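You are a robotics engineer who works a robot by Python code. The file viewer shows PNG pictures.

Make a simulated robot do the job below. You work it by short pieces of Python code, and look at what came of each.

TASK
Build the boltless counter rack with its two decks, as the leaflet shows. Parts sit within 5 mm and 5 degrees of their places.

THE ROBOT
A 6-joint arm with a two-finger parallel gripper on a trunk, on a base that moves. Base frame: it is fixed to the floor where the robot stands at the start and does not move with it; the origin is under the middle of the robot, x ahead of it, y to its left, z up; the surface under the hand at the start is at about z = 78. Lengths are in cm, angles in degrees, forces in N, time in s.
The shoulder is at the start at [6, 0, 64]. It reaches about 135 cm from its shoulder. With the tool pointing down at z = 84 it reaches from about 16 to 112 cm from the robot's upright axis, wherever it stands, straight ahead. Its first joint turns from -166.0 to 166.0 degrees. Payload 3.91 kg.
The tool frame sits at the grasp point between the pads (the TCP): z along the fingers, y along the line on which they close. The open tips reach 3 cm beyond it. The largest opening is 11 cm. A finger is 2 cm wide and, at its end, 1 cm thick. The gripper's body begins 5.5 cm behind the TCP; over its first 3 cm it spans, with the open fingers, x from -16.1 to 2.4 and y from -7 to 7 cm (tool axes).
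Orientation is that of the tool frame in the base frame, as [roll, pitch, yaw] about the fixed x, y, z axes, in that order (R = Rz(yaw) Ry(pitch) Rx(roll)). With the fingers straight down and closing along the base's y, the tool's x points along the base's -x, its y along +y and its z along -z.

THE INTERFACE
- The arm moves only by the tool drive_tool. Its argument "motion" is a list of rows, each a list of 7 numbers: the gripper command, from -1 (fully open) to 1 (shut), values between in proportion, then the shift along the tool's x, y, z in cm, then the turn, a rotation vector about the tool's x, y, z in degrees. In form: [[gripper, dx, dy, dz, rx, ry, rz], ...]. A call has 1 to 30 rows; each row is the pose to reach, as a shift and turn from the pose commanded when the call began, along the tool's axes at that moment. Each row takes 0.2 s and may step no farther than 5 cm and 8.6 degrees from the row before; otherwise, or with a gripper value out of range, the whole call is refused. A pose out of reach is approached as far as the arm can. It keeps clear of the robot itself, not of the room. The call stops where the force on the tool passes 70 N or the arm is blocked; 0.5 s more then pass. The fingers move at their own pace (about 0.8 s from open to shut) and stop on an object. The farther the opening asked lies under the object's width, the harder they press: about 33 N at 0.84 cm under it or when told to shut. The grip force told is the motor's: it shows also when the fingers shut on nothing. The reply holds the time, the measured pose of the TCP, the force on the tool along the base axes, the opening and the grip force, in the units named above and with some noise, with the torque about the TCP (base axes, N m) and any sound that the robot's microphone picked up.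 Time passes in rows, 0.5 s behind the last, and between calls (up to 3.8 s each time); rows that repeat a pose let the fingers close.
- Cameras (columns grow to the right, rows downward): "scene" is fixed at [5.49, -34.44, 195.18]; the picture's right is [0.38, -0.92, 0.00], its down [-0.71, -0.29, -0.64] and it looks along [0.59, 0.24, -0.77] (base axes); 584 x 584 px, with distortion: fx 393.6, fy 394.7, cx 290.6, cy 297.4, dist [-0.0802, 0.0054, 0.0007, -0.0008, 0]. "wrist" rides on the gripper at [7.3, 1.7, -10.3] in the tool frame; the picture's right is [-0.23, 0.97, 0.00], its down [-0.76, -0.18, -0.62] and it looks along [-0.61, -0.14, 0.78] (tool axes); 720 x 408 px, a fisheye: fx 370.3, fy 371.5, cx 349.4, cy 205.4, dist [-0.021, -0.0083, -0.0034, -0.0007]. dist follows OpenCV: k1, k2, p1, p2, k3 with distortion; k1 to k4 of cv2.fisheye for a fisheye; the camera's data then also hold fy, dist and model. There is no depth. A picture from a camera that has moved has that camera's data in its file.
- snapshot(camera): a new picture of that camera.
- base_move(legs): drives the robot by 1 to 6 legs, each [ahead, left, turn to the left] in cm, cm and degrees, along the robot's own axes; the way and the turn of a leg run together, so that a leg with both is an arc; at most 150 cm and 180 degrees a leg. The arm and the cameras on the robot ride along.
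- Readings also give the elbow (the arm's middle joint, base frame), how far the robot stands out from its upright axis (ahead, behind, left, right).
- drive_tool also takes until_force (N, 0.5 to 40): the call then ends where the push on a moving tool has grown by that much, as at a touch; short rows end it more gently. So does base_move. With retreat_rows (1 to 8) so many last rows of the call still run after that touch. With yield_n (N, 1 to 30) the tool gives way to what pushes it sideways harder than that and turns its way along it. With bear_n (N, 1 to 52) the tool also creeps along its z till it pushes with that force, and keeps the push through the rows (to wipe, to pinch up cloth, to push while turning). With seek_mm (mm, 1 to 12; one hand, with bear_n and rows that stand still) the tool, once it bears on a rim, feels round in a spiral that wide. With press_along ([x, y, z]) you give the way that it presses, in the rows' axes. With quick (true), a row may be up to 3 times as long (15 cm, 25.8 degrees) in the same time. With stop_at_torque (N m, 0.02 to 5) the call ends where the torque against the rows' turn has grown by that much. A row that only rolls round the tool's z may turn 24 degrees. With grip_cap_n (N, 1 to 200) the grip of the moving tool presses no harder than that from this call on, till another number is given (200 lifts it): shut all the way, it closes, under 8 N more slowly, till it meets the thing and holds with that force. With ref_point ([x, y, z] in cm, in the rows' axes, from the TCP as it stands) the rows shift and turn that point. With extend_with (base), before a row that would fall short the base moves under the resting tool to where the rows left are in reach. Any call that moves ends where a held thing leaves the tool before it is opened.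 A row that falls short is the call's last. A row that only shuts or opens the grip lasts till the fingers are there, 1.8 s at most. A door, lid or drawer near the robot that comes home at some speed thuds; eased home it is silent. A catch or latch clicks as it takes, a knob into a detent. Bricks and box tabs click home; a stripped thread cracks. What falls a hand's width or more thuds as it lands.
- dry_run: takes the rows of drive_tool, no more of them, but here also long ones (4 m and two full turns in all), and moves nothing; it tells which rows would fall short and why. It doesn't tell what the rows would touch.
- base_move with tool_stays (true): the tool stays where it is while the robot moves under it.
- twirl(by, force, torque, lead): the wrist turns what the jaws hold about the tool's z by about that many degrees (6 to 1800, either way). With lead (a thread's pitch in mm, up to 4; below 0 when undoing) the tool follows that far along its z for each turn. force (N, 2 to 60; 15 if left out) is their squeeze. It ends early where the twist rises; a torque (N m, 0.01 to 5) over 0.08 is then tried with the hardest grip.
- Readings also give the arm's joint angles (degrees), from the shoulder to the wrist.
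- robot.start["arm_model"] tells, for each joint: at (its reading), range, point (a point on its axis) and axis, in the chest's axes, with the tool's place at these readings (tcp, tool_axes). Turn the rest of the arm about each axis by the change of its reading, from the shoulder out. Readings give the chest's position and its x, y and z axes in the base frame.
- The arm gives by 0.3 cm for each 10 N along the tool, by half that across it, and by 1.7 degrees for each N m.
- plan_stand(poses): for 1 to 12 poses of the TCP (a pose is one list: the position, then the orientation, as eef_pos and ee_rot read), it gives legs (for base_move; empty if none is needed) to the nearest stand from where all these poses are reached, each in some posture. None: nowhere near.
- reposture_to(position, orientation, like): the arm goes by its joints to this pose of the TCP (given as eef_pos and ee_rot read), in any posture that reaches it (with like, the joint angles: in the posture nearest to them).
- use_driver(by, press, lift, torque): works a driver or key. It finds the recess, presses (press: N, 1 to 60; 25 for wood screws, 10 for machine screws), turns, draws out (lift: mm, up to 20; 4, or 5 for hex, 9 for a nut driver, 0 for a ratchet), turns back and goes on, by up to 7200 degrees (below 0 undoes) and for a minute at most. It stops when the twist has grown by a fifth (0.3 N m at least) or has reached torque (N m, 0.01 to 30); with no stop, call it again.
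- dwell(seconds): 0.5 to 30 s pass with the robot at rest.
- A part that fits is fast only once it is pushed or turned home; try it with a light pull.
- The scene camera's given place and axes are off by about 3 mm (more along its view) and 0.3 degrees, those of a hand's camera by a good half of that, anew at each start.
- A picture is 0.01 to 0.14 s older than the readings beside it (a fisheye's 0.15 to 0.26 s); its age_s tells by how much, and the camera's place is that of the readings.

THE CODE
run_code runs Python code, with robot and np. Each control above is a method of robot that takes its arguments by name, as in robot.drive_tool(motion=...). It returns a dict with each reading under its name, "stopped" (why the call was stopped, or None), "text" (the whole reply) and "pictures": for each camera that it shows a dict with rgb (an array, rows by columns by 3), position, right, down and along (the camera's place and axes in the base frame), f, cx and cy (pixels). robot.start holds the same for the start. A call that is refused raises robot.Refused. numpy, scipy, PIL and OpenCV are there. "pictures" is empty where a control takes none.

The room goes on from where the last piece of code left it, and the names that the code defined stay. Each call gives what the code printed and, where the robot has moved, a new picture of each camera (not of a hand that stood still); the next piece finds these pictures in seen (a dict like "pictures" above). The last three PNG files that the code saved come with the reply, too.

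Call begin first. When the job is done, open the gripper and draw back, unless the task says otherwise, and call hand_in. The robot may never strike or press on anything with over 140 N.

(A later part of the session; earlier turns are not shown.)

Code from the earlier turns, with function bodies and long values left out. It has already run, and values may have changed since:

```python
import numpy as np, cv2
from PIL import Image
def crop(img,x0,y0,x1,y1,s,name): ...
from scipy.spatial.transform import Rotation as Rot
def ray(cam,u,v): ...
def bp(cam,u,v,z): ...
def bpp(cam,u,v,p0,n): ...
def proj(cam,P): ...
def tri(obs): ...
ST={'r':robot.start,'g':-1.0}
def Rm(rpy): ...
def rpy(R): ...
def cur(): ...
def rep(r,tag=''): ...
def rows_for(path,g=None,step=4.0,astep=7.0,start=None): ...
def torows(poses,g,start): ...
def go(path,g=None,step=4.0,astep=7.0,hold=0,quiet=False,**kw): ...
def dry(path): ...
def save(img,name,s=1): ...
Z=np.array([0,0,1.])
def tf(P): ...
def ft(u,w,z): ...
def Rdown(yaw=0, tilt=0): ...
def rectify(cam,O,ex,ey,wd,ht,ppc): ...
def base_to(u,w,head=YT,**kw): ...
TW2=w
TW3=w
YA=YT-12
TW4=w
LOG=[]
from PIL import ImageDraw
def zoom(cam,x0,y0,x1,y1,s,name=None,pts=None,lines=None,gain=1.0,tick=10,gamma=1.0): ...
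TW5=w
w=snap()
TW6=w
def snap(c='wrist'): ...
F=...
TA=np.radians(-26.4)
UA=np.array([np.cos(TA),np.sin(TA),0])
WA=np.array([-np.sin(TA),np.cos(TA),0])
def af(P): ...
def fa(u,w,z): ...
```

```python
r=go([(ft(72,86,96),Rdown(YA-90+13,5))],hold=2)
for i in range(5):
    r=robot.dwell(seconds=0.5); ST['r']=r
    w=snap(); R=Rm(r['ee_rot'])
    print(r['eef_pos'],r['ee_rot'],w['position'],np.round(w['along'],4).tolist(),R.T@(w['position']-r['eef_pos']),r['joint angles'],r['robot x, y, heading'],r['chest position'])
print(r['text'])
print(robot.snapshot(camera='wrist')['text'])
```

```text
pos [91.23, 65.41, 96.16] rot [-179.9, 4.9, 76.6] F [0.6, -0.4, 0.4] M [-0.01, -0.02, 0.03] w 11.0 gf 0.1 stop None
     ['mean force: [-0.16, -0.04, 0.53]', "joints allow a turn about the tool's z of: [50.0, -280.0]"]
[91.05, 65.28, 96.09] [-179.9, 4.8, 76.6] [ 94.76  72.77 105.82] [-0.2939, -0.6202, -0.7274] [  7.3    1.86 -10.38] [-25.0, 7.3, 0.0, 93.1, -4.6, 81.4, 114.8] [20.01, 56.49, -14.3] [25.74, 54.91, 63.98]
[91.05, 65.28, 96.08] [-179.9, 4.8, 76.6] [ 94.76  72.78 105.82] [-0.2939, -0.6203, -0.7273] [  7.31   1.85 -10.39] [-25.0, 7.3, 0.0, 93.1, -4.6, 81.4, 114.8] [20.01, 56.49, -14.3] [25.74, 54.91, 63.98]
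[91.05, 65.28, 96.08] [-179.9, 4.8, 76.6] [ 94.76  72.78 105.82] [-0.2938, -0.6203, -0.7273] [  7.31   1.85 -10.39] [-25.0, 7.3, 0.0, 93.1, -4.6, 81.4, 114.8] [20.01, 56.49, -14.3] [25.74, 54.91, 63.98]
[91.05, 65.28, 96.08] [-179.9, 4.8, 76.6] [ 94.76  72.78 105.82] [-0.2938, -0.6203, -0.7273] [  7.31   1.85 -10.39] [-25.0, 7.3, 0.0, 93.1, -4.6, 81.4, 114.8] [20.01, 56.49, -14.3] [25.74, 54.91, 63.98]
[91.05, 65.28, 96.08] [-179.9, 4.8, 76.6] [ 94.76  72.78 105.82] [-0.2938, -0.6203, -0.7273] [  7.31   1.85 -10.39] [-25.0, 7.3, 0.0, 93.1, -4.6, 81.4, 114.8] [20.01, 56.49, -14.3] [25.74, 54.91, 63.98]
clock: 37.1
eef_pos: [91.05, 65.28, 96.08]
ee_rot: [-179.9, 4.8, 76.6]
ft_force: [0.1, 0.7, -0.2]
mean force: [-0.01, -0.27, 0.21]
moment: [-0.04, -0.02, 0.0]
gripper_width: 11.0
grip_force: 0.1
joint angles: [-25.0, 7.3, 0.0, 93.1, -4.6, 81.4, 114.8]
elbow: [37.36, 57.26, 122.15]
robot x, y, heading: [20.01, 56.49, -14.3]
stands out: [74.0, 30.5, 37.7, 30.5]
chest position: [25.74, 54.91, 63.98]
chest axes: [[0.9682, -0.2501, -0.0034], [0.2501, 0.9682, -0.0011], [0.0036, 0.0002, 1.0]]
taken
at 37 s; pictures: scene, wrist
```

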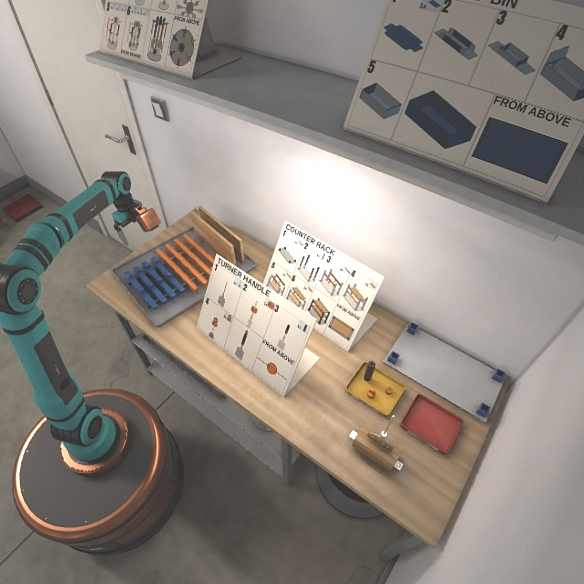

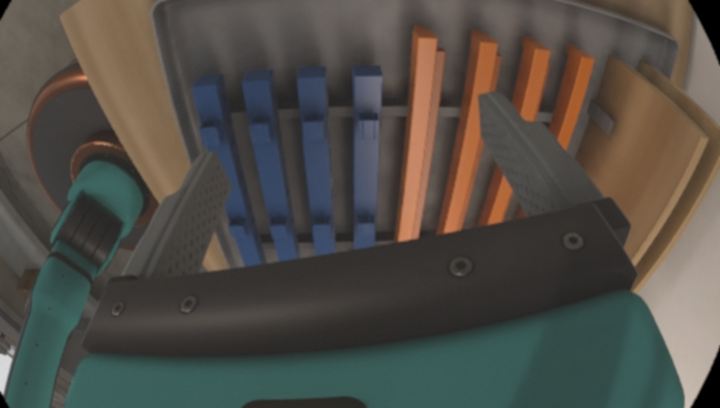

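```python
def camR(c): return np.stack([c['right'],c['down'],c['along']],1)
w0=snap(); Rt=Rm(ST['r']['ee_rot']); e0=np.array(ST['r']['eef_pos'])
acc=np.zeros(3)
for d in [(2,0,0),(0,2,0),(0,0,-2),(-2,0,0),(0,-2,0),(0,0,2),(0.2,0,0),(0.2,0,0),(-0.4,0,0),(0,0,0)]:
    r=robot.drive_tool(motion=[[-1,*d,0,0,0]]*3); ST['r']=r; acc+=d
    w=snap(); w1=r['pictures']['wrist']
    print(acc,'cam',Rt.T@(w['position']-w0['position']),'cam(imm)',Rt.T@(w1['position']-w0['position']),'eef',Rt.T@(np.array(r['eef_pos'])-e0),'camrot',np.degrees(Rot.from_matrix(camR(w)@camR(w0).T).as_rotvec()),r['ee_rot'])
```

```text
Traceback (most recent call last):
  File "code17", line 7, in <module>
    w=snap(); w1=r['pictures']['wrist']
                 ~~~~~~~~~~~~~^^^^^^^^^
KeyError: 'wrist'
at 38 s; pictures: scene, wrist
```

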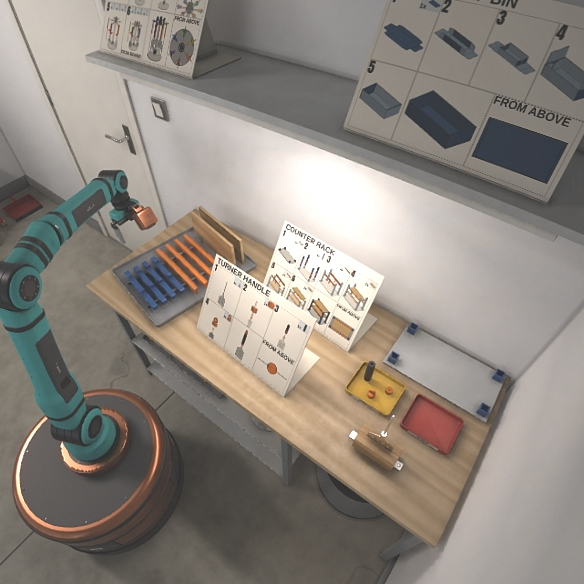

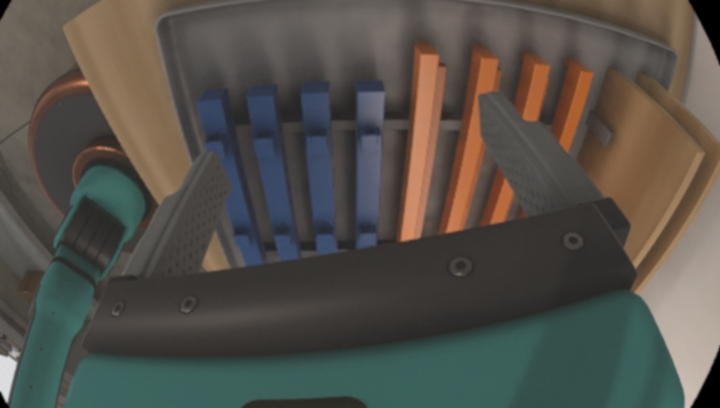

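```python
for d in [(0,0,0),(0,2,0),(0,0,-2),(-2,0,0),(0,-2,0),(0,0,2),(0.2,0,0),(0.2,0,0),(-0.4,0,0),(0,0,0),(0,0,0)]:
    r=robot.drive_tool(motion=[[-1,*d,0,0,0]]*3); ST['r']=r; acc+=d
    w=snap()
    print(acc,'cam',Rt.T@(w['position']-w0['position']),'eef',Rt.T@(np.array(r['eef_pos'])-e0),'camrot',np.degrees(Rot.from_matrix(camR(w)@camR(w0).T).as_rotvec()),r['ee_rot'])
```

```text
[2. 0. 0.] cam [2.04 0.09 0.03] eef [ 2.04  0.24 -0.  ] camrot [-0.01 -0.02 -0.06] [-179.9, 4.8, 76.6]
[2. 2. 0.] cam [1.99 2.11 0.05] eef [ 2.09  2.17 -0.06] camrot [-0.03  0.06 -0.01] [-179.9, 4.8, 76.6]
[ 2.  2. -2.] cam [ 2.14  2.25 -1.84] eef [ 2.13  2.06 -1.96] camrot [-0.01 -0.02  0.03] [-179.9, 4.8, 76.6]
[ 0.  2. -2.] cam [ 0.02  2.03 -1.82] eef [ 0.12  2.14 -1.88] camrot [-0.01  0.1   0.06] [-179.9, 4.8, 76.6]
[ 0.  0. -2.] cam [-0.09  0.35 -1.88] eef [ 0.03  0.27 -1.91] camrot [ 0.02 -0.02 -0.04] [-179.9, 4.8, 76.6]
[0. 0. 0.] cam [-0.13  0.37  0.  ] eef [-0.16  0.35  0.09] camrot [-0.09  0.14 -0.05] [-179.9, 4.8, 76.6]
[0.2 0.  0. ] cam [0.02 0.22 0.15] eef [ 0.13  0.42 -0.03] camrot [ 0.   -0.05 -0.03] [-179.9, 4.8, 76.6]
[0.4 0.  0. ] cam [0.32 0.17 0.24] eef [0.3  0.3  0.03] camrot [0.04 0.07 0.04] [-179.9, 4.8, 76.6]
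[0. 0. 0.] cam [0.03 0.21 0.19] eef [ 0.09  0.24 -0.01] camrot [-0.05  0.05  0.04] [-179.9, 4.8, 76.6]
[0. 0. 0.] cam [0.02 0.21 0.18] eef [ 0.08  0.23 -0.01] camrot [-0.06  0.05  0.04] [-179.9, 4.8, 76.6]
[0. 0. 0.] cam [0.02 0.21 0.18] eef [ 0.07  0.23 -0.01] camrot [-0.06  0.05  0.03] [-179.9, 4.8, 76.6]
at 46 s; pictures: scene, wrist
```

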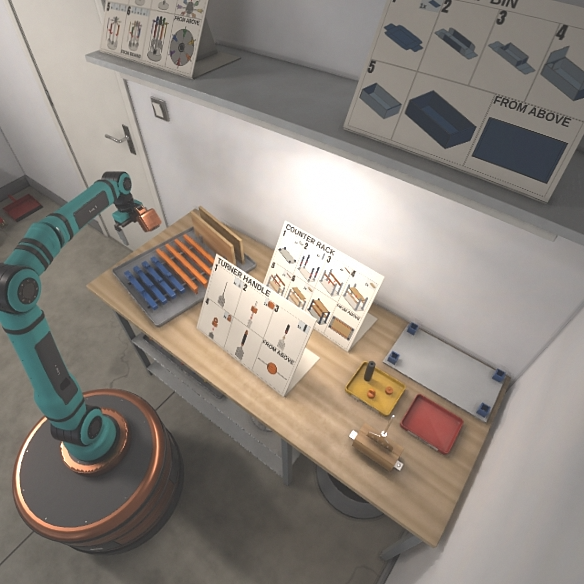

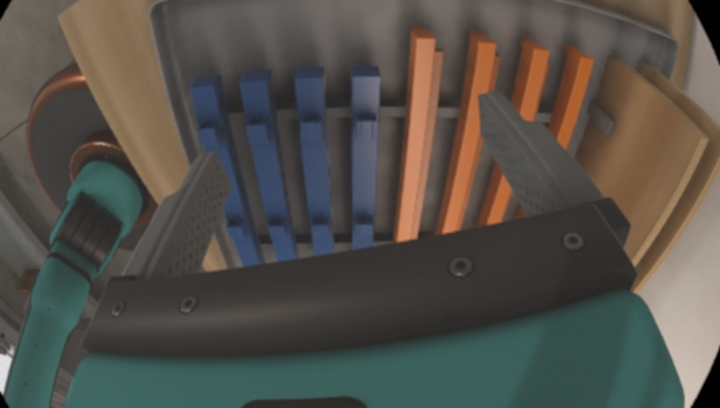

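```python
M=[]
for l in LOG:
    R=Rm(l['rot']); M.append(np.r_[R.T@(l['position']-l['eef']),(R.T@camR(l)).ravel()])
M=np.array(M); print(M.mean(0)[:3],M.std(0)[:3]); 
CRn=Rot.from_matrix(M.mean(0)[3:].reshape(3,3)).as_matrix(); print(np.round(CRn,4).tolist())
CPn=np.array([7.3,1.7,-10.3])
def toolcam(c,CP=None,CR=None):
    CP=CPn if CP is None else CP; CR=CRn if CR is None else CR
    d=dict(c); d['position']=CP; d['right']=CR[:,0]; d['down']=CR[:,1]; d['along']=CR[:,2]; return d
GO=snap()
r=robot.drive_tool(motion=[[1,0,0,0,0,0,0]]*6); ST['r']=r; rep(r); GC=snap()
r=robot.drive_tool(motion=[[1-2*3/11,0,0,0,0,0,0]]*6); ST['r']=r; rep(r); G3=snap(); ST['g']=1-2*3/11
tc=toolcam(GC)
for n,uv in [('barL front-low',(97,278)),('barL top',(83,346)),('barR low',(611,199)),('barR top',(637,274)),('tealL',(65,405)),('tealR',(684,405))]:
    print(n,bpp(tc,*uv,[2.4,0,0],[1,0,0]))
def box(c0,c1,T=None,col=(0,255,0)):
    P=np.array([[x,y,z] for x in (c0[0],c1[0]) for y in (c0[1],c1[1]) for z in (c0[2],c1[2])],float)
    if T is not None: P=P@T[1].T+T[0]
    return [(P[i],P[j],col) for i in range(8) for j in range(i) if bin(i^j).count('1')==1]
zoom(tc,0,0,720,408,2,'a.png',lines=box((-1,-1,0),(1,1,3))+box((-2.4,-6,-8.5),(2.4,6,-5.5)),tick=50,gain=1.4)
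zoom(toolcam(G3),240,70,460,260,6,'b.png',lines=box((-1,1.5,0),(1,2.5,3))+box((-1,-2.5,0),(1,-1.5,3)),gain=1.6)
```

```text
[  7.28   1.82 -10.32] [0.05 0.09 0.09]
[[-0.2283, -0.76, -0.6085], [0.9736, -0.1797, -0.1409], [-0.0023, -0.6246, 0.7809]]
 pos [91.3, 65.3, 96.04] rot [-179.8, 5.0, 76.6] F [0.5, 0.6, 0.6] M [0.0, 0.0, -0.03] w 0.01 gf 22.8 stop None
     ['mean force: [-0.16, 0.04, 0.08]', "joints allow a turn about the tool's z of: [50.0, -280.0]"]
 pos [91.32, 65.33, 96.09] rot [-179.8, 5.1, 76.5] F [0.2, -0.4, -0.3] M [0.0, 0.04, 0.02] w 2.99 gf 0.1 stop None
     ['mean force: [0.02, -0.02, 0.13]', "joints allow a turn about the tool's z of: [50.0, -280.0]"]
barL front-low [ 2.4  -6.5  -5.13]
barL top [ 2.4  -5.72 -7.35]
barR low [ 2.4   6.1  -5.39]
barR top [ 2.4   5.59 -7.32]
tealL [ 2.4  -5.61 -8.96]
tealR [ 2.4   5.39 -9.89]
at 50 s; pictures: scene, wrist, a.png, b.png
```

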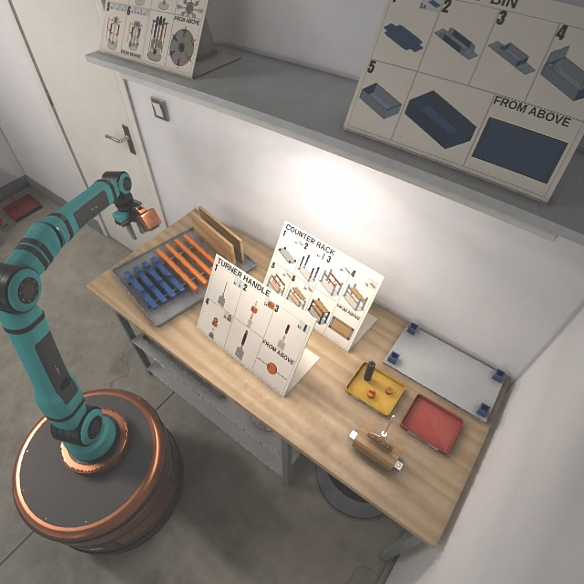

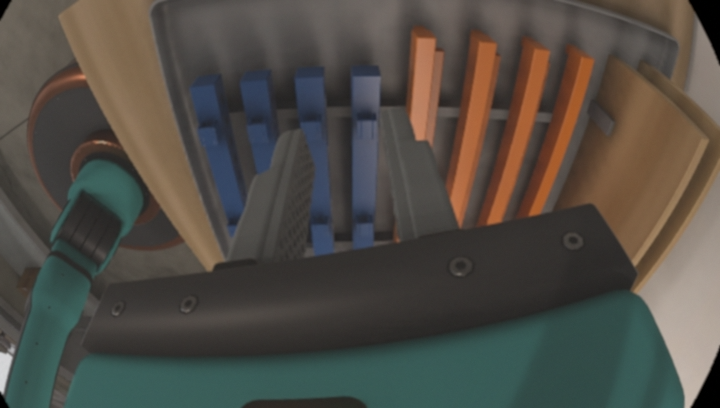

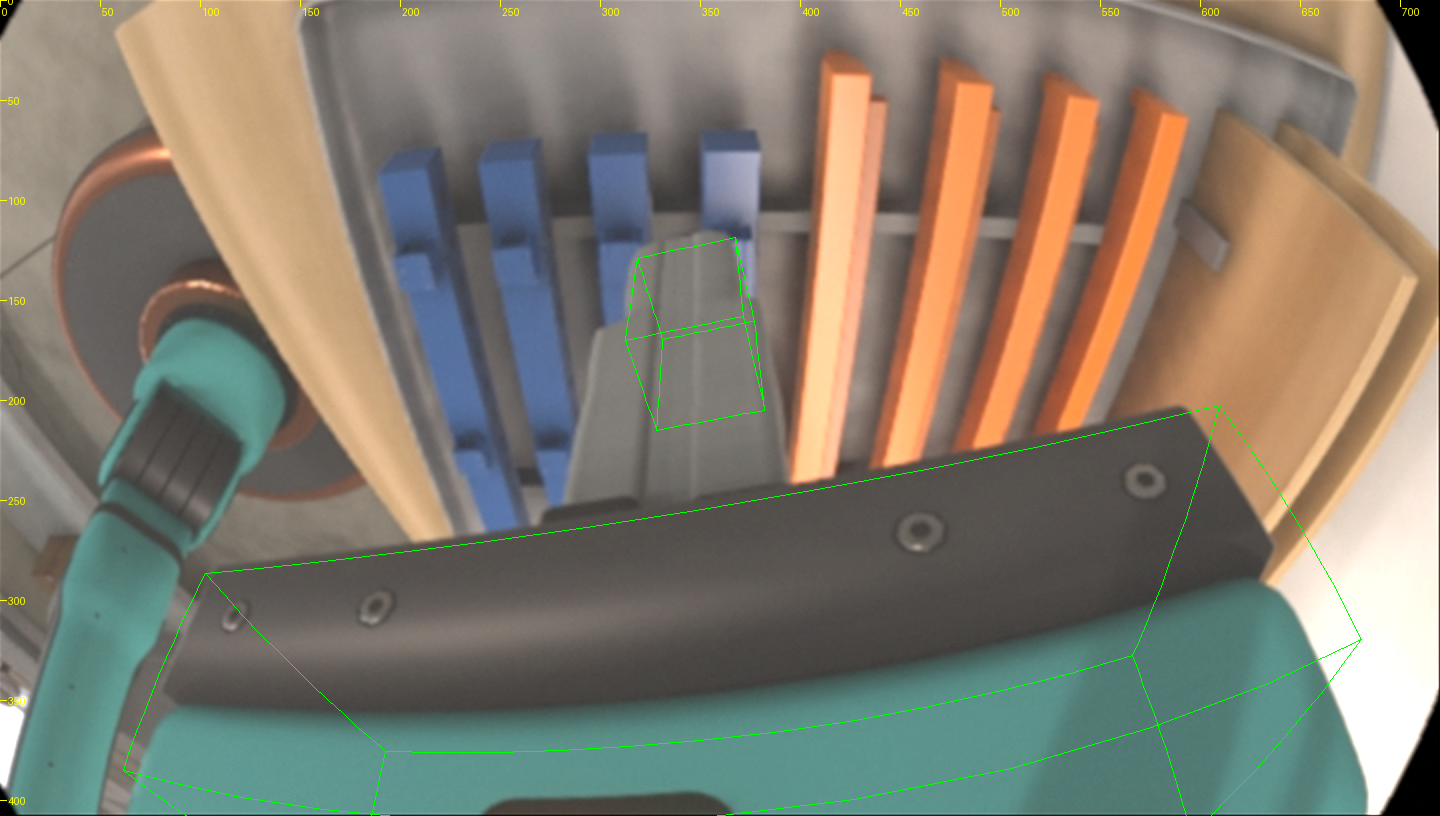

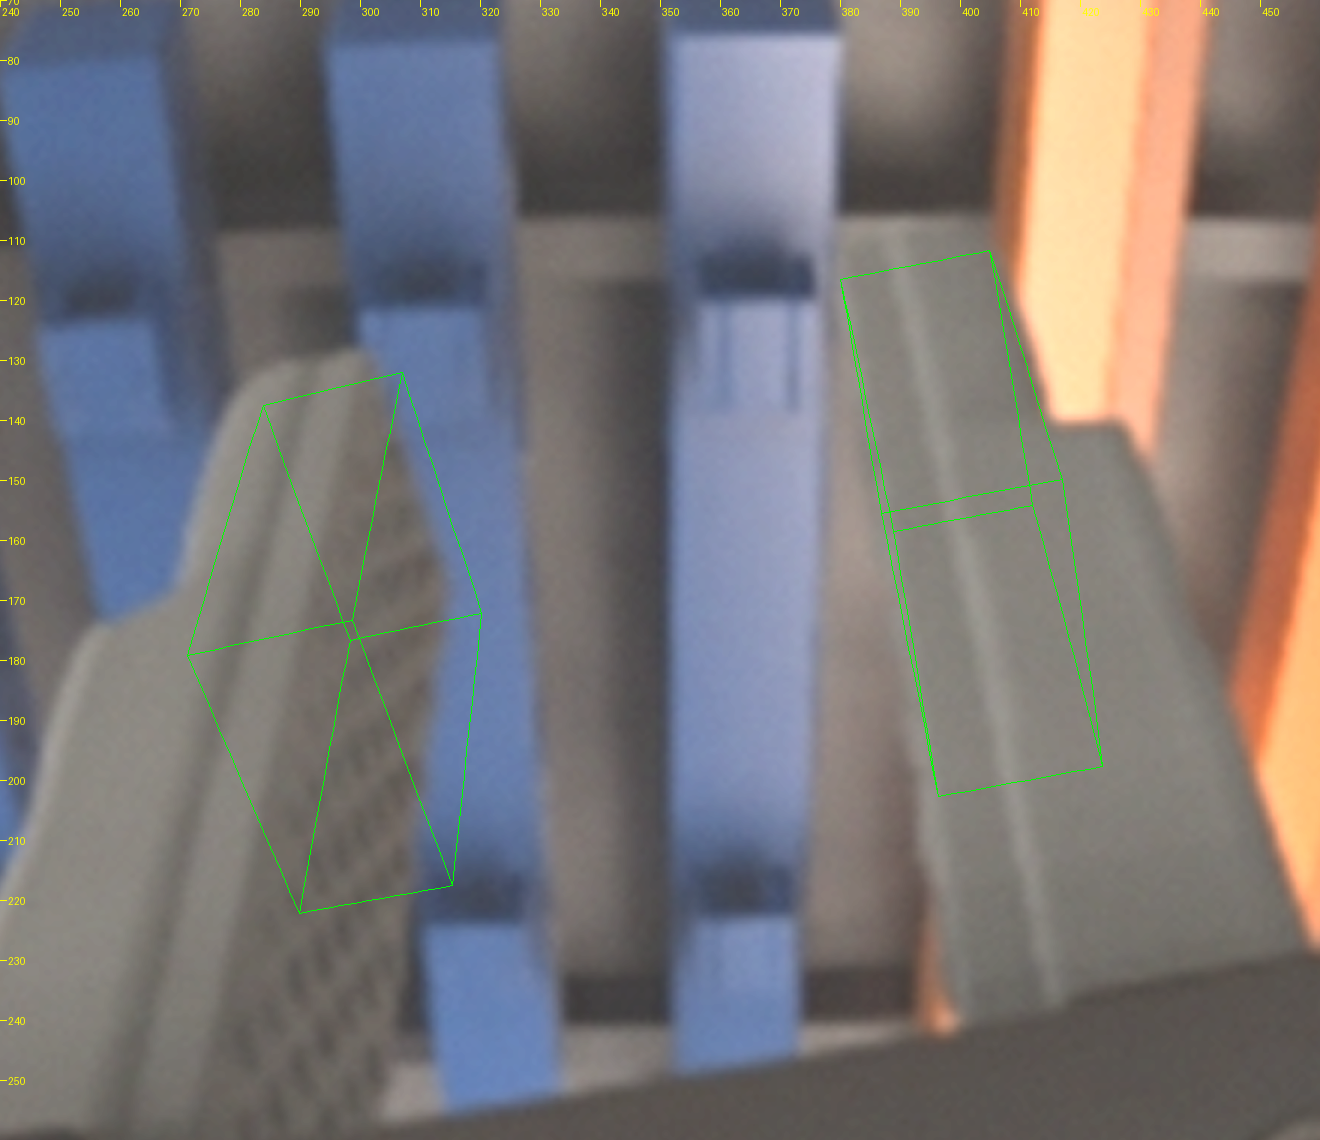

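```python
src=r'''
from scipy.optimize import least_squares
from scipy.ndimage import map_coordinates, gaussian_filter
def Rv(v): return Rot.from_rotvec(np.radians(v)).as_matrix()
def Rz(a): return Rv([0,0,a])
def B(T,c0,c1,use=True):
    c0=np.array(c0,float);c1=np.array(c1,float)
    return (T[0]+T[1]@((c0+c1)/2),T[1],np.abs(c1-c0)/2,use)
SG=np.array([[x,y,z] for x in(-1,1) for y in(-1,1) for z in(-1,1)],float)
ED=[(i,j) for i in range(8) for j in range(i) if bin(i^j).count('1')==1]
def occl(o,P,boxes,eps=0.03):
    D=P-o; hid=np.zeros(len(P),bool)
    for c,R,h,_ in boxes:
        ol=(o-c)@R; dl=D@R; hh=np.maximum(h-eps,0.005)
        with np.errstate(divide='ignore',invalid='ignore'):
            t1=(-hh-ol)/dl; t2=(hh-ol)/dl
        tn=np.minimum(t1,t2).max(1); tx=np.maximum(t1,t2).min(1)
        hid|=(tn<tx)&(tn<1)&(tx>0)
    return hid
CAL={'dp':np.zeros(3),'dr':np.zeros(3)}
def toolpose(c):
    R=camR(c)@CRn.T; return np.array(c['position'])-R@CPm,R
CPm=np.array([7.28,1.75,-10.33])
def mkcam(c,dp=None,dr=None,np_=np.zeros(3),nr=np.zeros(3)):
    if c['model']!='fisheye': 
        d=dict(c); Rc=Rv(nr)@camR(c); d['position']=c['position']+np_; d['right'],d['down'],d['along']=Rc.T; return d
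    dp=CAL['dp'] if dp is None else dp; dr=CAL['dr'] if dr is None else dr
    p,R=toolpose(c)
    if 'eef' in c and not c.get('camonly'):
        p=(p+c['eef'])/2
    p=p+np_; R=Rv(nr)@R
    d=dict(c); Rc=R@Rv(dr)@CRn; d['position']=p+R@(CPm+dp); d['right'],d['down'],d['along']=Rc.T; d['T']=(p,R); return d
def gripboxes(T,wd):
    h=wd/2; m=0.25
    return [B(T,(-1-m,h-0.05,-5.5),(1+m,h+1+m,3.1+m),False),B(T,(-1-m,-h-1-m,-5.5),(1+m,-h+0.05,3.1+m),False),
            B(T,(-1-m,h,-5.5),(1+m,h+2,1.4),False),B(T,(-1-m,-h-2,-5.5),(1+m,-h,1.4),False),
            B(T,(-2.4,-6.5,-14),(2.45,6.5,-5.3),False),B(T,(-1.5,-h-2,-6),(1.5,h+2,-5.0),False) if False else B(T,(-2,-6,-6),(2,6,-5.4),False)]
def prep(c):
    if 'sm' not in c:
        f=(c['rgb'].astype(float)/255)**1.0*255
        c['sm']=np.stack([gaussian_filter(f[...,k],0.6) for k in range(3)],0)
    return c['sm']
def samples(cam,boxes,sp=4.0,margin=2.0):
    out=[]
    H,Wd=cam['rgb'].shape[:2]
    for bi,(c,R,h,use) in enumerate(boxes):
        if not use: continue
        for i,j in ED:
            q=proj(cam,c+(np.linspace(SG[i],SG[j],3)*h)@R.T); L=np.linalg.norm(q[1]-q[0])+np.linalg.norm(q[2]-q[1])
            if L<2*margin+0.5 or L>1500: continue
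            n=int(min(25,max(1,(L-2*margin)/sp+1))); t=np.linspace(margin/L,1-margin/L,n) if n>1 else np.array([.5])
            for tt in t: out.append((bi,SG[i]+(SG[j]-SG[i])*tt,(SG[j]-SG[i])/2))
    if not out: return None
    bi=np.array([o[0] for o in out]); l=np.array([o[1] for o in out]); dl=np.array([o[2] for o in out])
    P=pts_of(boxes,bi,l); P2=pts_of(boxes,bi,l+dl*0.01)
    occ=list(boxes)+(gripboxes(cam['T'],cam.get('wd',11)) if 'T' in cam else [])
    q=proj(cam,P); t=proj(cam,P2)-q; t/=np.linalg.norm(t,axis=1)[:,None]+1e-12
    ok=~occl(cam['position'],P,occ)&(q[:,0]>6)&(q[:,0]<Wd-7)&(q[:,1]>5)&(q[:,1]<H-6)&((P-cam['position'])@cam['along']>0.5)
    if cam['model']=='fisheye': ok&=np.hypot(q[:,0]-cam['cx'],q[:,1]-cam['cy'])<340
    return bi[ok],l[ok],q[ok],t[ok]
def pts_of(boxes,bi,l):
    C=np.array([b[0] for b in boxes]);Rs=np.array([b[1] for b in boxes]);Hs=np.array([b[2] for b in boxes])
    return C[bi]+np.einsum('nij,nj->ni',Rs[bi],l*Hs[bi])
def measure(c,cam,boxes,rng,thr=3.0):
    s=samples(cam,boxes)
    if s is None or len(s[0])==0: return None
    bi,l,q,t=s; n=np.stack([-t[:,1],t[:,0]],1); sm=prep(c)
    ds=np.arange(-rng-1,rng+1.01,0.25); prof=0
    for a in(-1,0,1):
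        X=q[:,None,:]+n[:,None,:]*ds[None,:,None]+a*t[:,None,:]
        prof=prof+np.stack([map_coordinates(sm[k],[X[...,1],X[...,0]],order=1,mode='nearest') for k in range(3)],-1)/3
    g=np.linalg.norm(prof[:,6:]-prof[:,:-6],axis=2)/1.5; dd=ds[3:-3]
    g=gaussian_filter(g,(0,1.2),mode='nearest')
    pk=(g[:,1:-1]>=g[:,:-2])&(g[:,1:-1]>g[:,2:])&(g[:,1:-1]>thr)
    sc=np.where(pk,np.minimum(g[:,1:-1],25)*np.exp(-0.5*(dd[1:-1]/(0.6*rng))**2),0)
    k=sc.argmax(1)+1; ok=sc.max(1)>0; ii=np.arange(len(k))
    a,b,cc=g[ii,k-1],g[ii,k],g[ii,k+1]; off=dd[k]+0.25*0.5*(a-cc)/np.minimum(a-2*b+cc,-1e-9)
    wt=np.clip(b/8,0.3,1)
    return bi[ok],l[ok],(q+n*off[:,None])[ok],n[ok],wt[ok]
def fit(model,P0,sig,views,rngs=(6,4,3,2),cal=False,vn=(0.06,0.06),verbose=True,thr=3.0,vn0=None):
    keys=[k for k in P0 if k in sig]; x0=[np.atleast_1d(np.array(P0[k],float)) for k in keys]
    sg=[np.broadcast_to(np.array(sig[k],float),x.shape) for k,x in zip(keys,x0)]
    idx=np.cumsum([0]+[len(x) for x in x0]); nv=len(views); n0=idx[-1]
    xs=np.concatenate(x0+[np.zeros(6*nv)]+([np.r_[CAL['dp'],CAL['dr']]] if cal else []))
    vs=[]
    for v in views: vs.append([vn[0]]*3+[vn[1]]*3 if v['model']=='fisheye' else [0.3]*3+[0.3]*3)
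    ss=np.concatenate(sg+[np.ravel(vs)]+([[0.2]*3+[0.2]*3] if cal else []))
    def unpack(z):
        x=xs+z*ss; P=dict(P0)
        for i,k in enumerate(keys): P[k]=x[idx[i]:idx[i+1]] if np.ndim(P0[k]) else x[idx[i]]
        dp,dr=(x[-6:-3],x[-3:]) if cal else (None,None)
        cams=[mkcam(v,dp,dr,x[n0+6*i:n0+6*i+3],x[n0+6*i+3:n0+6*i+6]) for i,v in enumerate(views)]
        return P,cams,x
    z=np.zeros(len(xs))
    for rng in rngs:
        P,cams,x=unpack(z); ms=[measure(v,cm,model(P,cm),rng,thr) for v,cm in zip(views,cams)]
        def raw(z):
            P,cams,x=unpack(z); out=[]; bx=None
            for m,cm in zip(ms,cams):
                if m is None or len(m[0])==0: continue
                if bx is None or getattr(model,'percam',True): bx=model(P,cm)
                out.append(((proj(cm,pts_of(bx,m[0],m[1]))-m[2])*m[3]).sum(1))
            return np.concatenate(out)
        w0=np.concatenate([m[4] for m in ms if m is not None and len(m[0])])
        r0=raw(z); J=np.stack([(raw(z+np.eye(len(z))[i]*0.01)-r0)/0.01 for i in range(len(z))],1)
        dz=np.zeros(len(z))
        for it in range(25):
            r=r0+J@dz; sc=max(0.5,rng/4*(1 if it<10 else 0.7)); w=w0**2/(1+(r/sc)**2)/1.0**2
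            A=J.T@(J*w[:,None])+np.eye(len(z)); dz=np.linalg.solve(A,-J.T@(w*r0)-z)
        z=z+dz
    P,cams,x=unpack(z); r=raw(z); sd=np.sqrt(np.diag(np.linalg.inv(A)))*ss
    if verbose:
        print('n',len(r),'med|r|',round(float(np.median(np.abs(r))),2),'inl',round(float((np.abs(r)<0.8).mean()),2))
        for i,k in enumerate(keys): print('  ',k,np.round(P[k],3).tolist(),'+-',np.round(sd[idx[i]:idx[i+1]],2).tolist())
        if cal: print('  cal',np.round(x[-6:],3).tolist(),sd[-6:])
    return P,cams,x
def over(cam,boxes,x0,y0,x1,y1,s,name=None,gain=1.4,tick=20):
    I=zoom(cam,x0,y0,x1,y1,s,None,gain=gain,tick=tick); d=ImageDraw.Draw(I)
    occ=list(boxes)+(gripboxes(cam['T'],cam.get('wd',11))[4:] if 'T' in cam else [])
    for c,R,h,use in boxes:
        if not use: continue
        for i,j in ED:
            n=int(np.clip(np.linalg.norm((SG[i]-SG[j])*h)*8,6,200))
            P=c+(np.linspace(SG[i],SG[j],n)*h)@R.T; ok=~occl(cam['position'],P,occ)&((P-cam['position'])@cam['along']>0.3)
            q=(proj(cam,P)-[x0,y0])*s-0.5
            for k in range(n-1):
                if ok[k] and ok[k+1]: d.line([tuple(q[k]),tuple(q[k+1])],fill=(0,255,0))
    if name: I.save(name)
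    return I
def sheet(ims,name,cols=2):
    w=max(i.width for i in ims);h=max(i.height for i in ims); rows=(len(ims)+cols-1)//cols
    S=Image.new('RGB',(w*cols,h*rows))
    for k,i in enumerate(ims): S.paste(i,((k%cols)*w,(k//cols)*h))
    S.save(name)
def snap(c='wrist',n=1):
    ps=[robot.snapshot(camera=c)['pictures'][c] for i in range(n)]; p=ps[-1]
    if n>1: p['rgb']=np.round(np.mean([q['rgb'] for q in ps],0)).astype(np.uint8)
    if c=='wrist':
        p['eef']=np.array(ST['r']['eef_pos']); p['rot']=np.array(ST['r']['ee_rot']); p['wd']=ST['r']['gripper_width']; LOG.append({k:v for k,v in p.items() if k!='rgb'})
    return p
def look(pos,R,pre=[],n=2,**kw):
    r=go(pre+[(pos,R)],hold=3,quiet=True,**kw); return snap(n=n)
'''
exec(src)
V=[]
V.append(look(fa(47,95,93),Rdown(YA-90,5),g=-1.0))
V.append(look(fa(47,86,93),Rdown(YA-90,-10)))
V.append(look(fa(44,88,94),Rdown(YA-45,0)))
V.append(look(fa(46,85,95),Rdown(YA,-5)))
V.append(look(fa(57,85,97),Rdown(YA,-5)))
V.append(look(fa(48,80,95),Rdown(YA+45,0)))
V.append(look(fa(50,77,93),Rdown(YA+90,0)))
V.append(look(fa(60,76,93),Rdown(YA+90,0)))
V.append(look(fa(60,71,89),Rdown(YA+90,15)))
rep(ST['r']); print(ST['r']['joint angles'])
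sheet([Image.fromarray(v['rgb']) for v in V[:8]],'a.png',2)
```

```text
pos [85.32, 36.93, 89.06] rot [-179.8, 15.0, -116.3] F [0.0, 0.0, -0.8] M [-0.02, -0.04, 0.01] w 11.03 gf 0.1 stop None
     ['mean force: [0.22, -0.19, -0.05]', "joints allow a turn about the tool's z of: [260.0, -80.0]"]
[7.0, 3.4, 0.0, 106.0, 16.0, 69.6, -90.7]
at 65 s; pictures: scene, wrist, a.png
```

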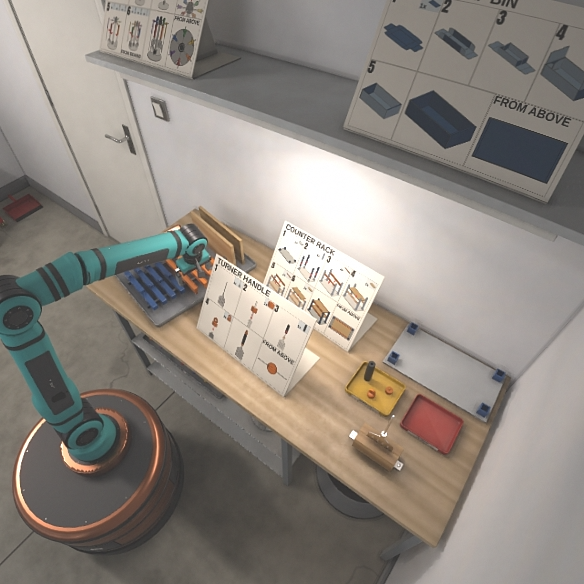

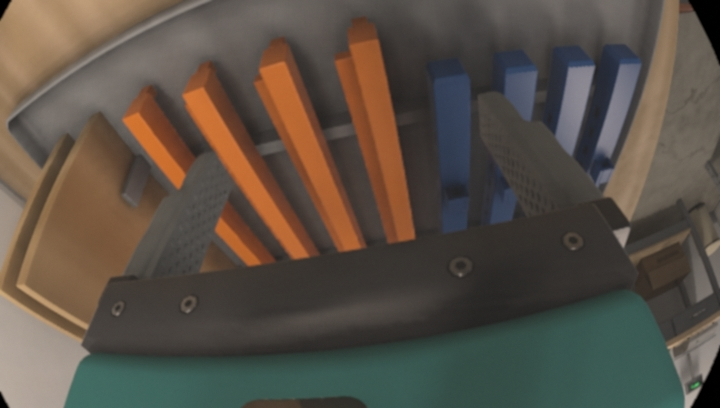

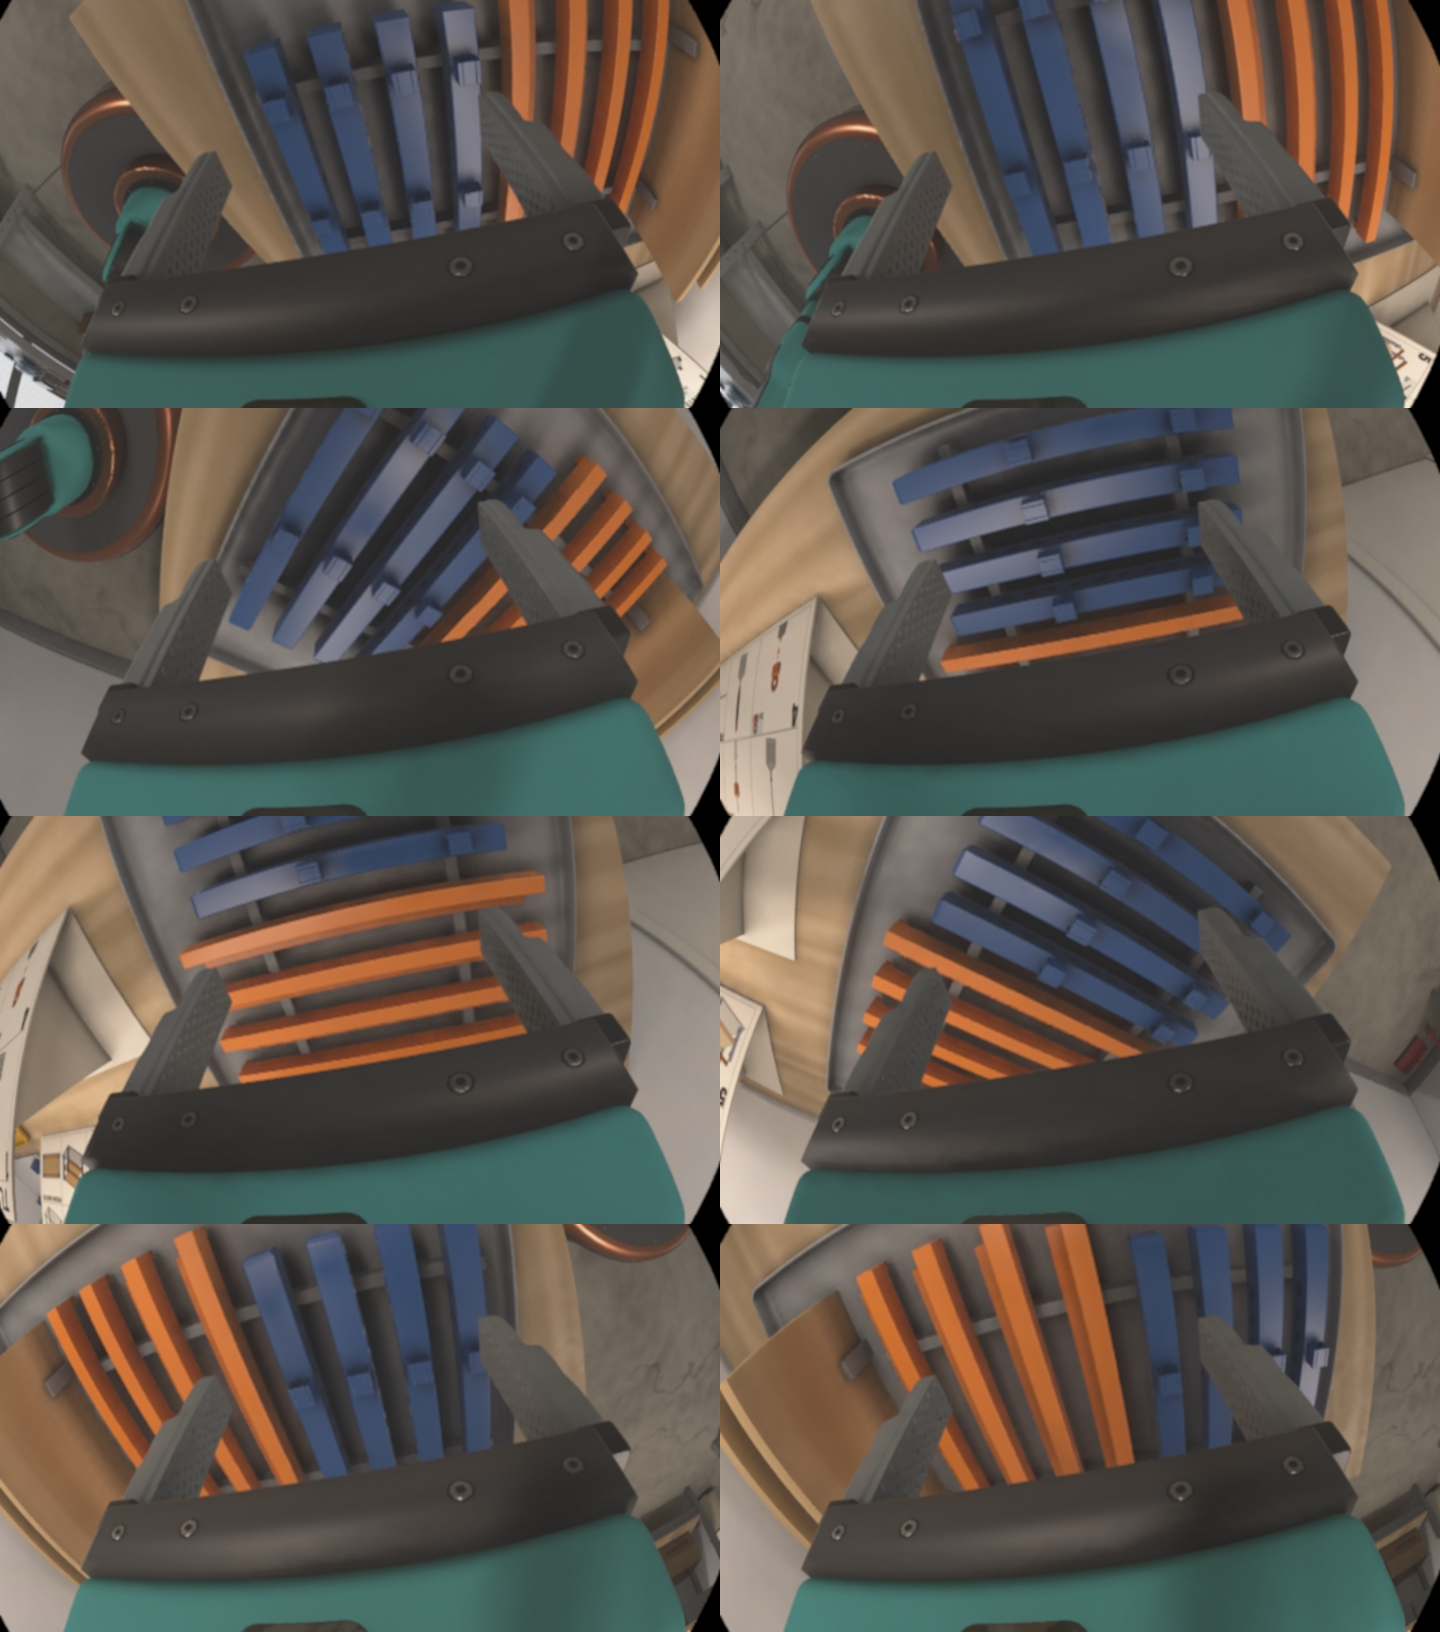

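```python
def post_boxes(T,D,use=True,inner=True):
    s=D['ps']/2;L=D['pL']; out=[B(T,(-s,-s,0),(s,s,L),use)]
    for zt in (D['k1'],D['k2']):
        ow=D['kw']/2; iw=D['kiw']/2
        if inner:
            out+=[B(T,(s,-ow,zt-D['kh']),(s+D['ko'],-iw,zt),use),B(T,(s,iw,zt-D['kh']),(s+D['ko'],ow,zt),use),B(T,(s+D['kio'],-iw,zt-D['kh']),(s+D['ko'],iw,zt),use)]
        else: out+=[B(T,(s,-ow,zt-D['kh']),(s+D['ko'],ow,zt),use)]
    return out
def beam_boxes(T,D,use=True):
    L=D['bL']/2;w=D['bw']/2
    out=[B(T,(-L,-w,0),(L,w,D['bh']),use),B(T,(-D['lL']/2,w,0),(D['lL']/2,w+D['lw'],D['lh']),use)]
    for s in(-1,1): out.append(B(T,(s*(L-D['te']),-D['tw']/2,-D['th']),(s*(L-D['te']-D['tl']),D['tw']/2,0),use))
    return out
RP=np.stack([Z,np.cross(WA,Z),WA],1)
RB=np.stack([-WA,UA,Z],1)
def tray_model(P,cam):
    out=[]
    for i in range(4):
        u,w,a=P['p%d'%i]; R=Rz(a)@RP; out+=post_boxes((fa(u,w,P['z']+P['ps']/2)-R[:,2]*P['pL']/2,R),P,inner=False)
        u,w,a=P['b%d'%i]; out+=beam_boxes((fa(u,w,P['z']),Rz(a)@RB),P)
    return out
tray_model.percam=False
D0=dict(ps=2.0,pL=24.0,k1=10.4,k2=21.0,kw=1.5,kiw=1.0,kh=1.6,ko=1.2,kio=0.95,bL=29.9,bw=1.4,bh=1.9,lL=27.3,lw=1.0,lh=0.65,te=0.1,tl=0.7,tw=0.75,th=1.1,z=79.6)
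v=V[3]; cm=mkcam(v)
for uv in [(172+720-720,73),(192,120),(222,170),(230,210)]: print(af(bp(cm,*uv,81.6)))
P0=dict(D0)
for i in range(4):
    P0['p%d'%i]=[54.4-(3-i)*4.4,84.8,0.5]; P0['b%d'%i]=[58.4+i*4.4,84.8,0.6]
sheet([over(mkcam(v),tray_model(P0,None),60,0,660,280,1.2) for v in V[:8]],'a.png')
```

```text
[41.55 72.69 81.6 ]
[45.48 72.86 81.6 ]
[50.05 73.63 81.6 ]
[53.72 72.8  81.6 ]
at 65 s; pictures: a.png
```

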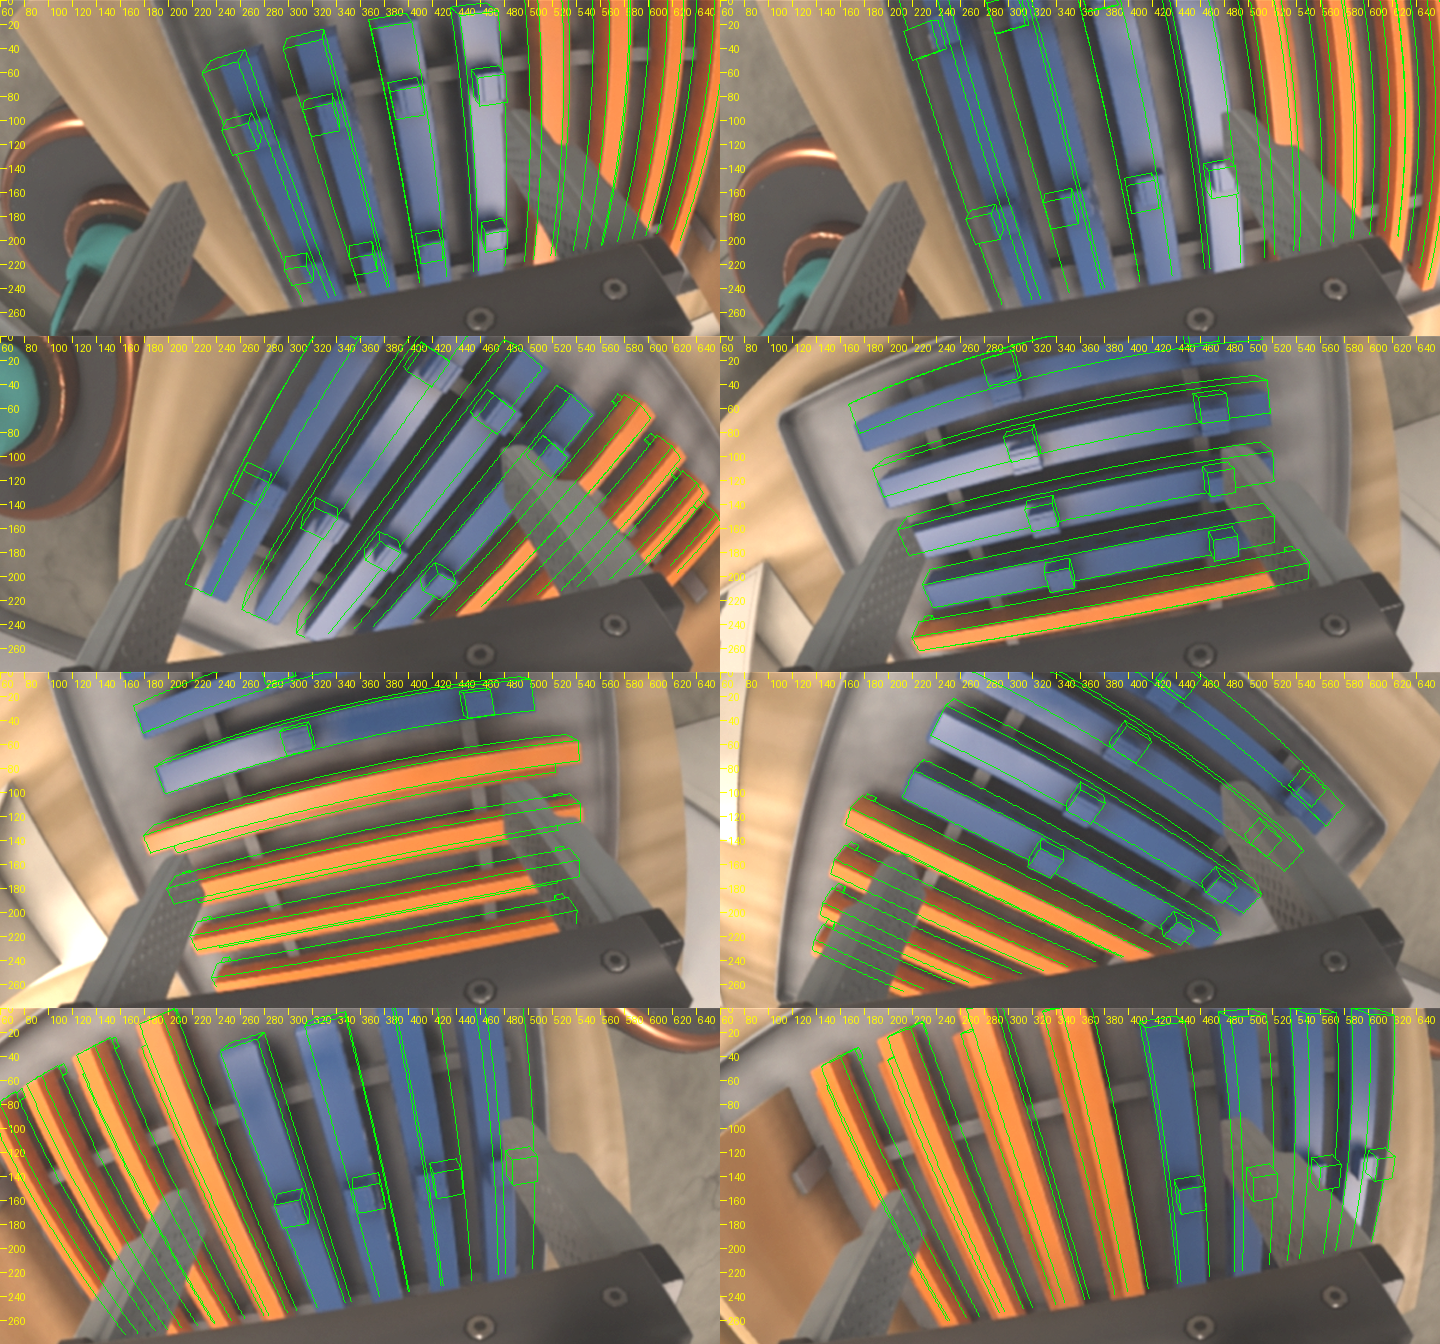

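```python
for i in range(4):
    P0['p%d'%i]=[54.4-(3-i)*4.0,84.8,0.5]; P0['b%d'%i]=[58.4+i*4.4,84.8,0.6]
sig={k:0.15 for k in D0 if k not in('kiw','kio')}; sig['ps']=0.05
for i in range(4): sig['p%d'%i]=[0.4,0.4,1]; sig['b%d'%i]=[0.4,0.4,1]
VV=V+[TW2,TW3,TW4,TW5,TW6]
import time; t=time.time()
PT,cams,x=fit(tray_model,P0,sig,VV,rngs=(6,4,3,2,2),cal=True)
print(time.time()-t)
print(x[-6-6*len(VV):-6].reshape(-1,6))
sheet([over(cams[8],tray_model(PT,None),300,0,480,130,4),over(cams[12],tray_model(PT,None),280,60,460,250,4),over(cams[9],tray_model(PT,None),400,100,580,230,4),over(cams[13],tray_model(PT,None),300,40,480,220,4)],'a.png')
```

```text
n 6971 med|r| 0.28 inl 0.85
   ps 1.989 +- [0.01]
   pL 23.932 +- [0.04]
   k1 10.403 +- [0.02]
   k2 20.916 +- [0.04]
   kw 1.468 +- [0.01]
   kh 1.585 +- [0.01]
   ko 1.132 +- [0.01]
   bL 29.89 +- [0.06]
   bw 1.377 +- [0.01]
   bh 1.935 +- [0.01]
   lL 27.172 +- [0.06]
   lw 1.029 +- [0.01]
   lh 0.717 +- [0.02]
   te -0.012 +- [0.01]
   tl 0.789 +- [0.03]
   tw 0.788 +- [0.02]
   th 0.995 +- [0.03]
   z 79.8 +- [0.07]
   p0 [42.48, 84.761, 0.547] +- [0.03, 0.03, 0.1]
   b0 [58.498, 84.835, 0.506] +- [0.02, 0.02, 0.09]
   p1 [46.483, 84.793, 0.545] +- [0.03, 0.02, 0.09]
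   b1 [63.018, 84.88, 0.495] +- [0.02, 0.03, 0.09]
   p2 [50.485, 84.827, 0.5] +- [0.02, 0.02, 0.09]
   b2 [67.546, 84.931, 0.469] +- [0.03, 0.03, 0.09]
   p3 [54.487, 84.863, 0.508] +- [0.02, 0.02, 0.09]
   b3 [72.055, 84.973, 0.501] +- [0.04, 0.03, 0.1]
  cal [-0.257, 0.067, -0.061, -0.091, 0.161, 0.059] [0.04 0.03 0.09 0.03 0.04 0.09]
11.788142442703247
[[ 0.1  -0.03  0.05 -0.05 -0.06  0.08]
 [-0.14 -0.03 -0.08  0.01  0.07  0.01]
 [-0.08 -0.07 -0.09 -0.03  0.06 -0.06]
 [-0.07 -0.    0.02 -0.01 -0.02 -0.06]
 [-0.1   0.03 -0.02 -0.01  0.03  0.06]
 [ 0.09 -0.04 -0.03  0.03 -0.05 -0.15]
 [ 0.01 -0.05 -0.01 -0.02  0.01 -0.02]
 [-0.07  0.1   0.01  0.05  0.09  0.01]
 [ 0.06  0.02 -0.04 -0.04 -0.    0.11]
 [ 0.    0.03  0.19 -0.03 -0.03 -0.  ]
 [ 0.    0.01 -0.07 -0.   -0.   -0.  ]
 [ 0.1   0.04  0.17  0.    0.04  0.04]
 [ 0.07  0.02 -0.11  0.15 -0.07 -0.03]
 [-0.01 -0.03 -0.   -0.02  0.05  0.03]]
at 65 s; pictures: a.png
```

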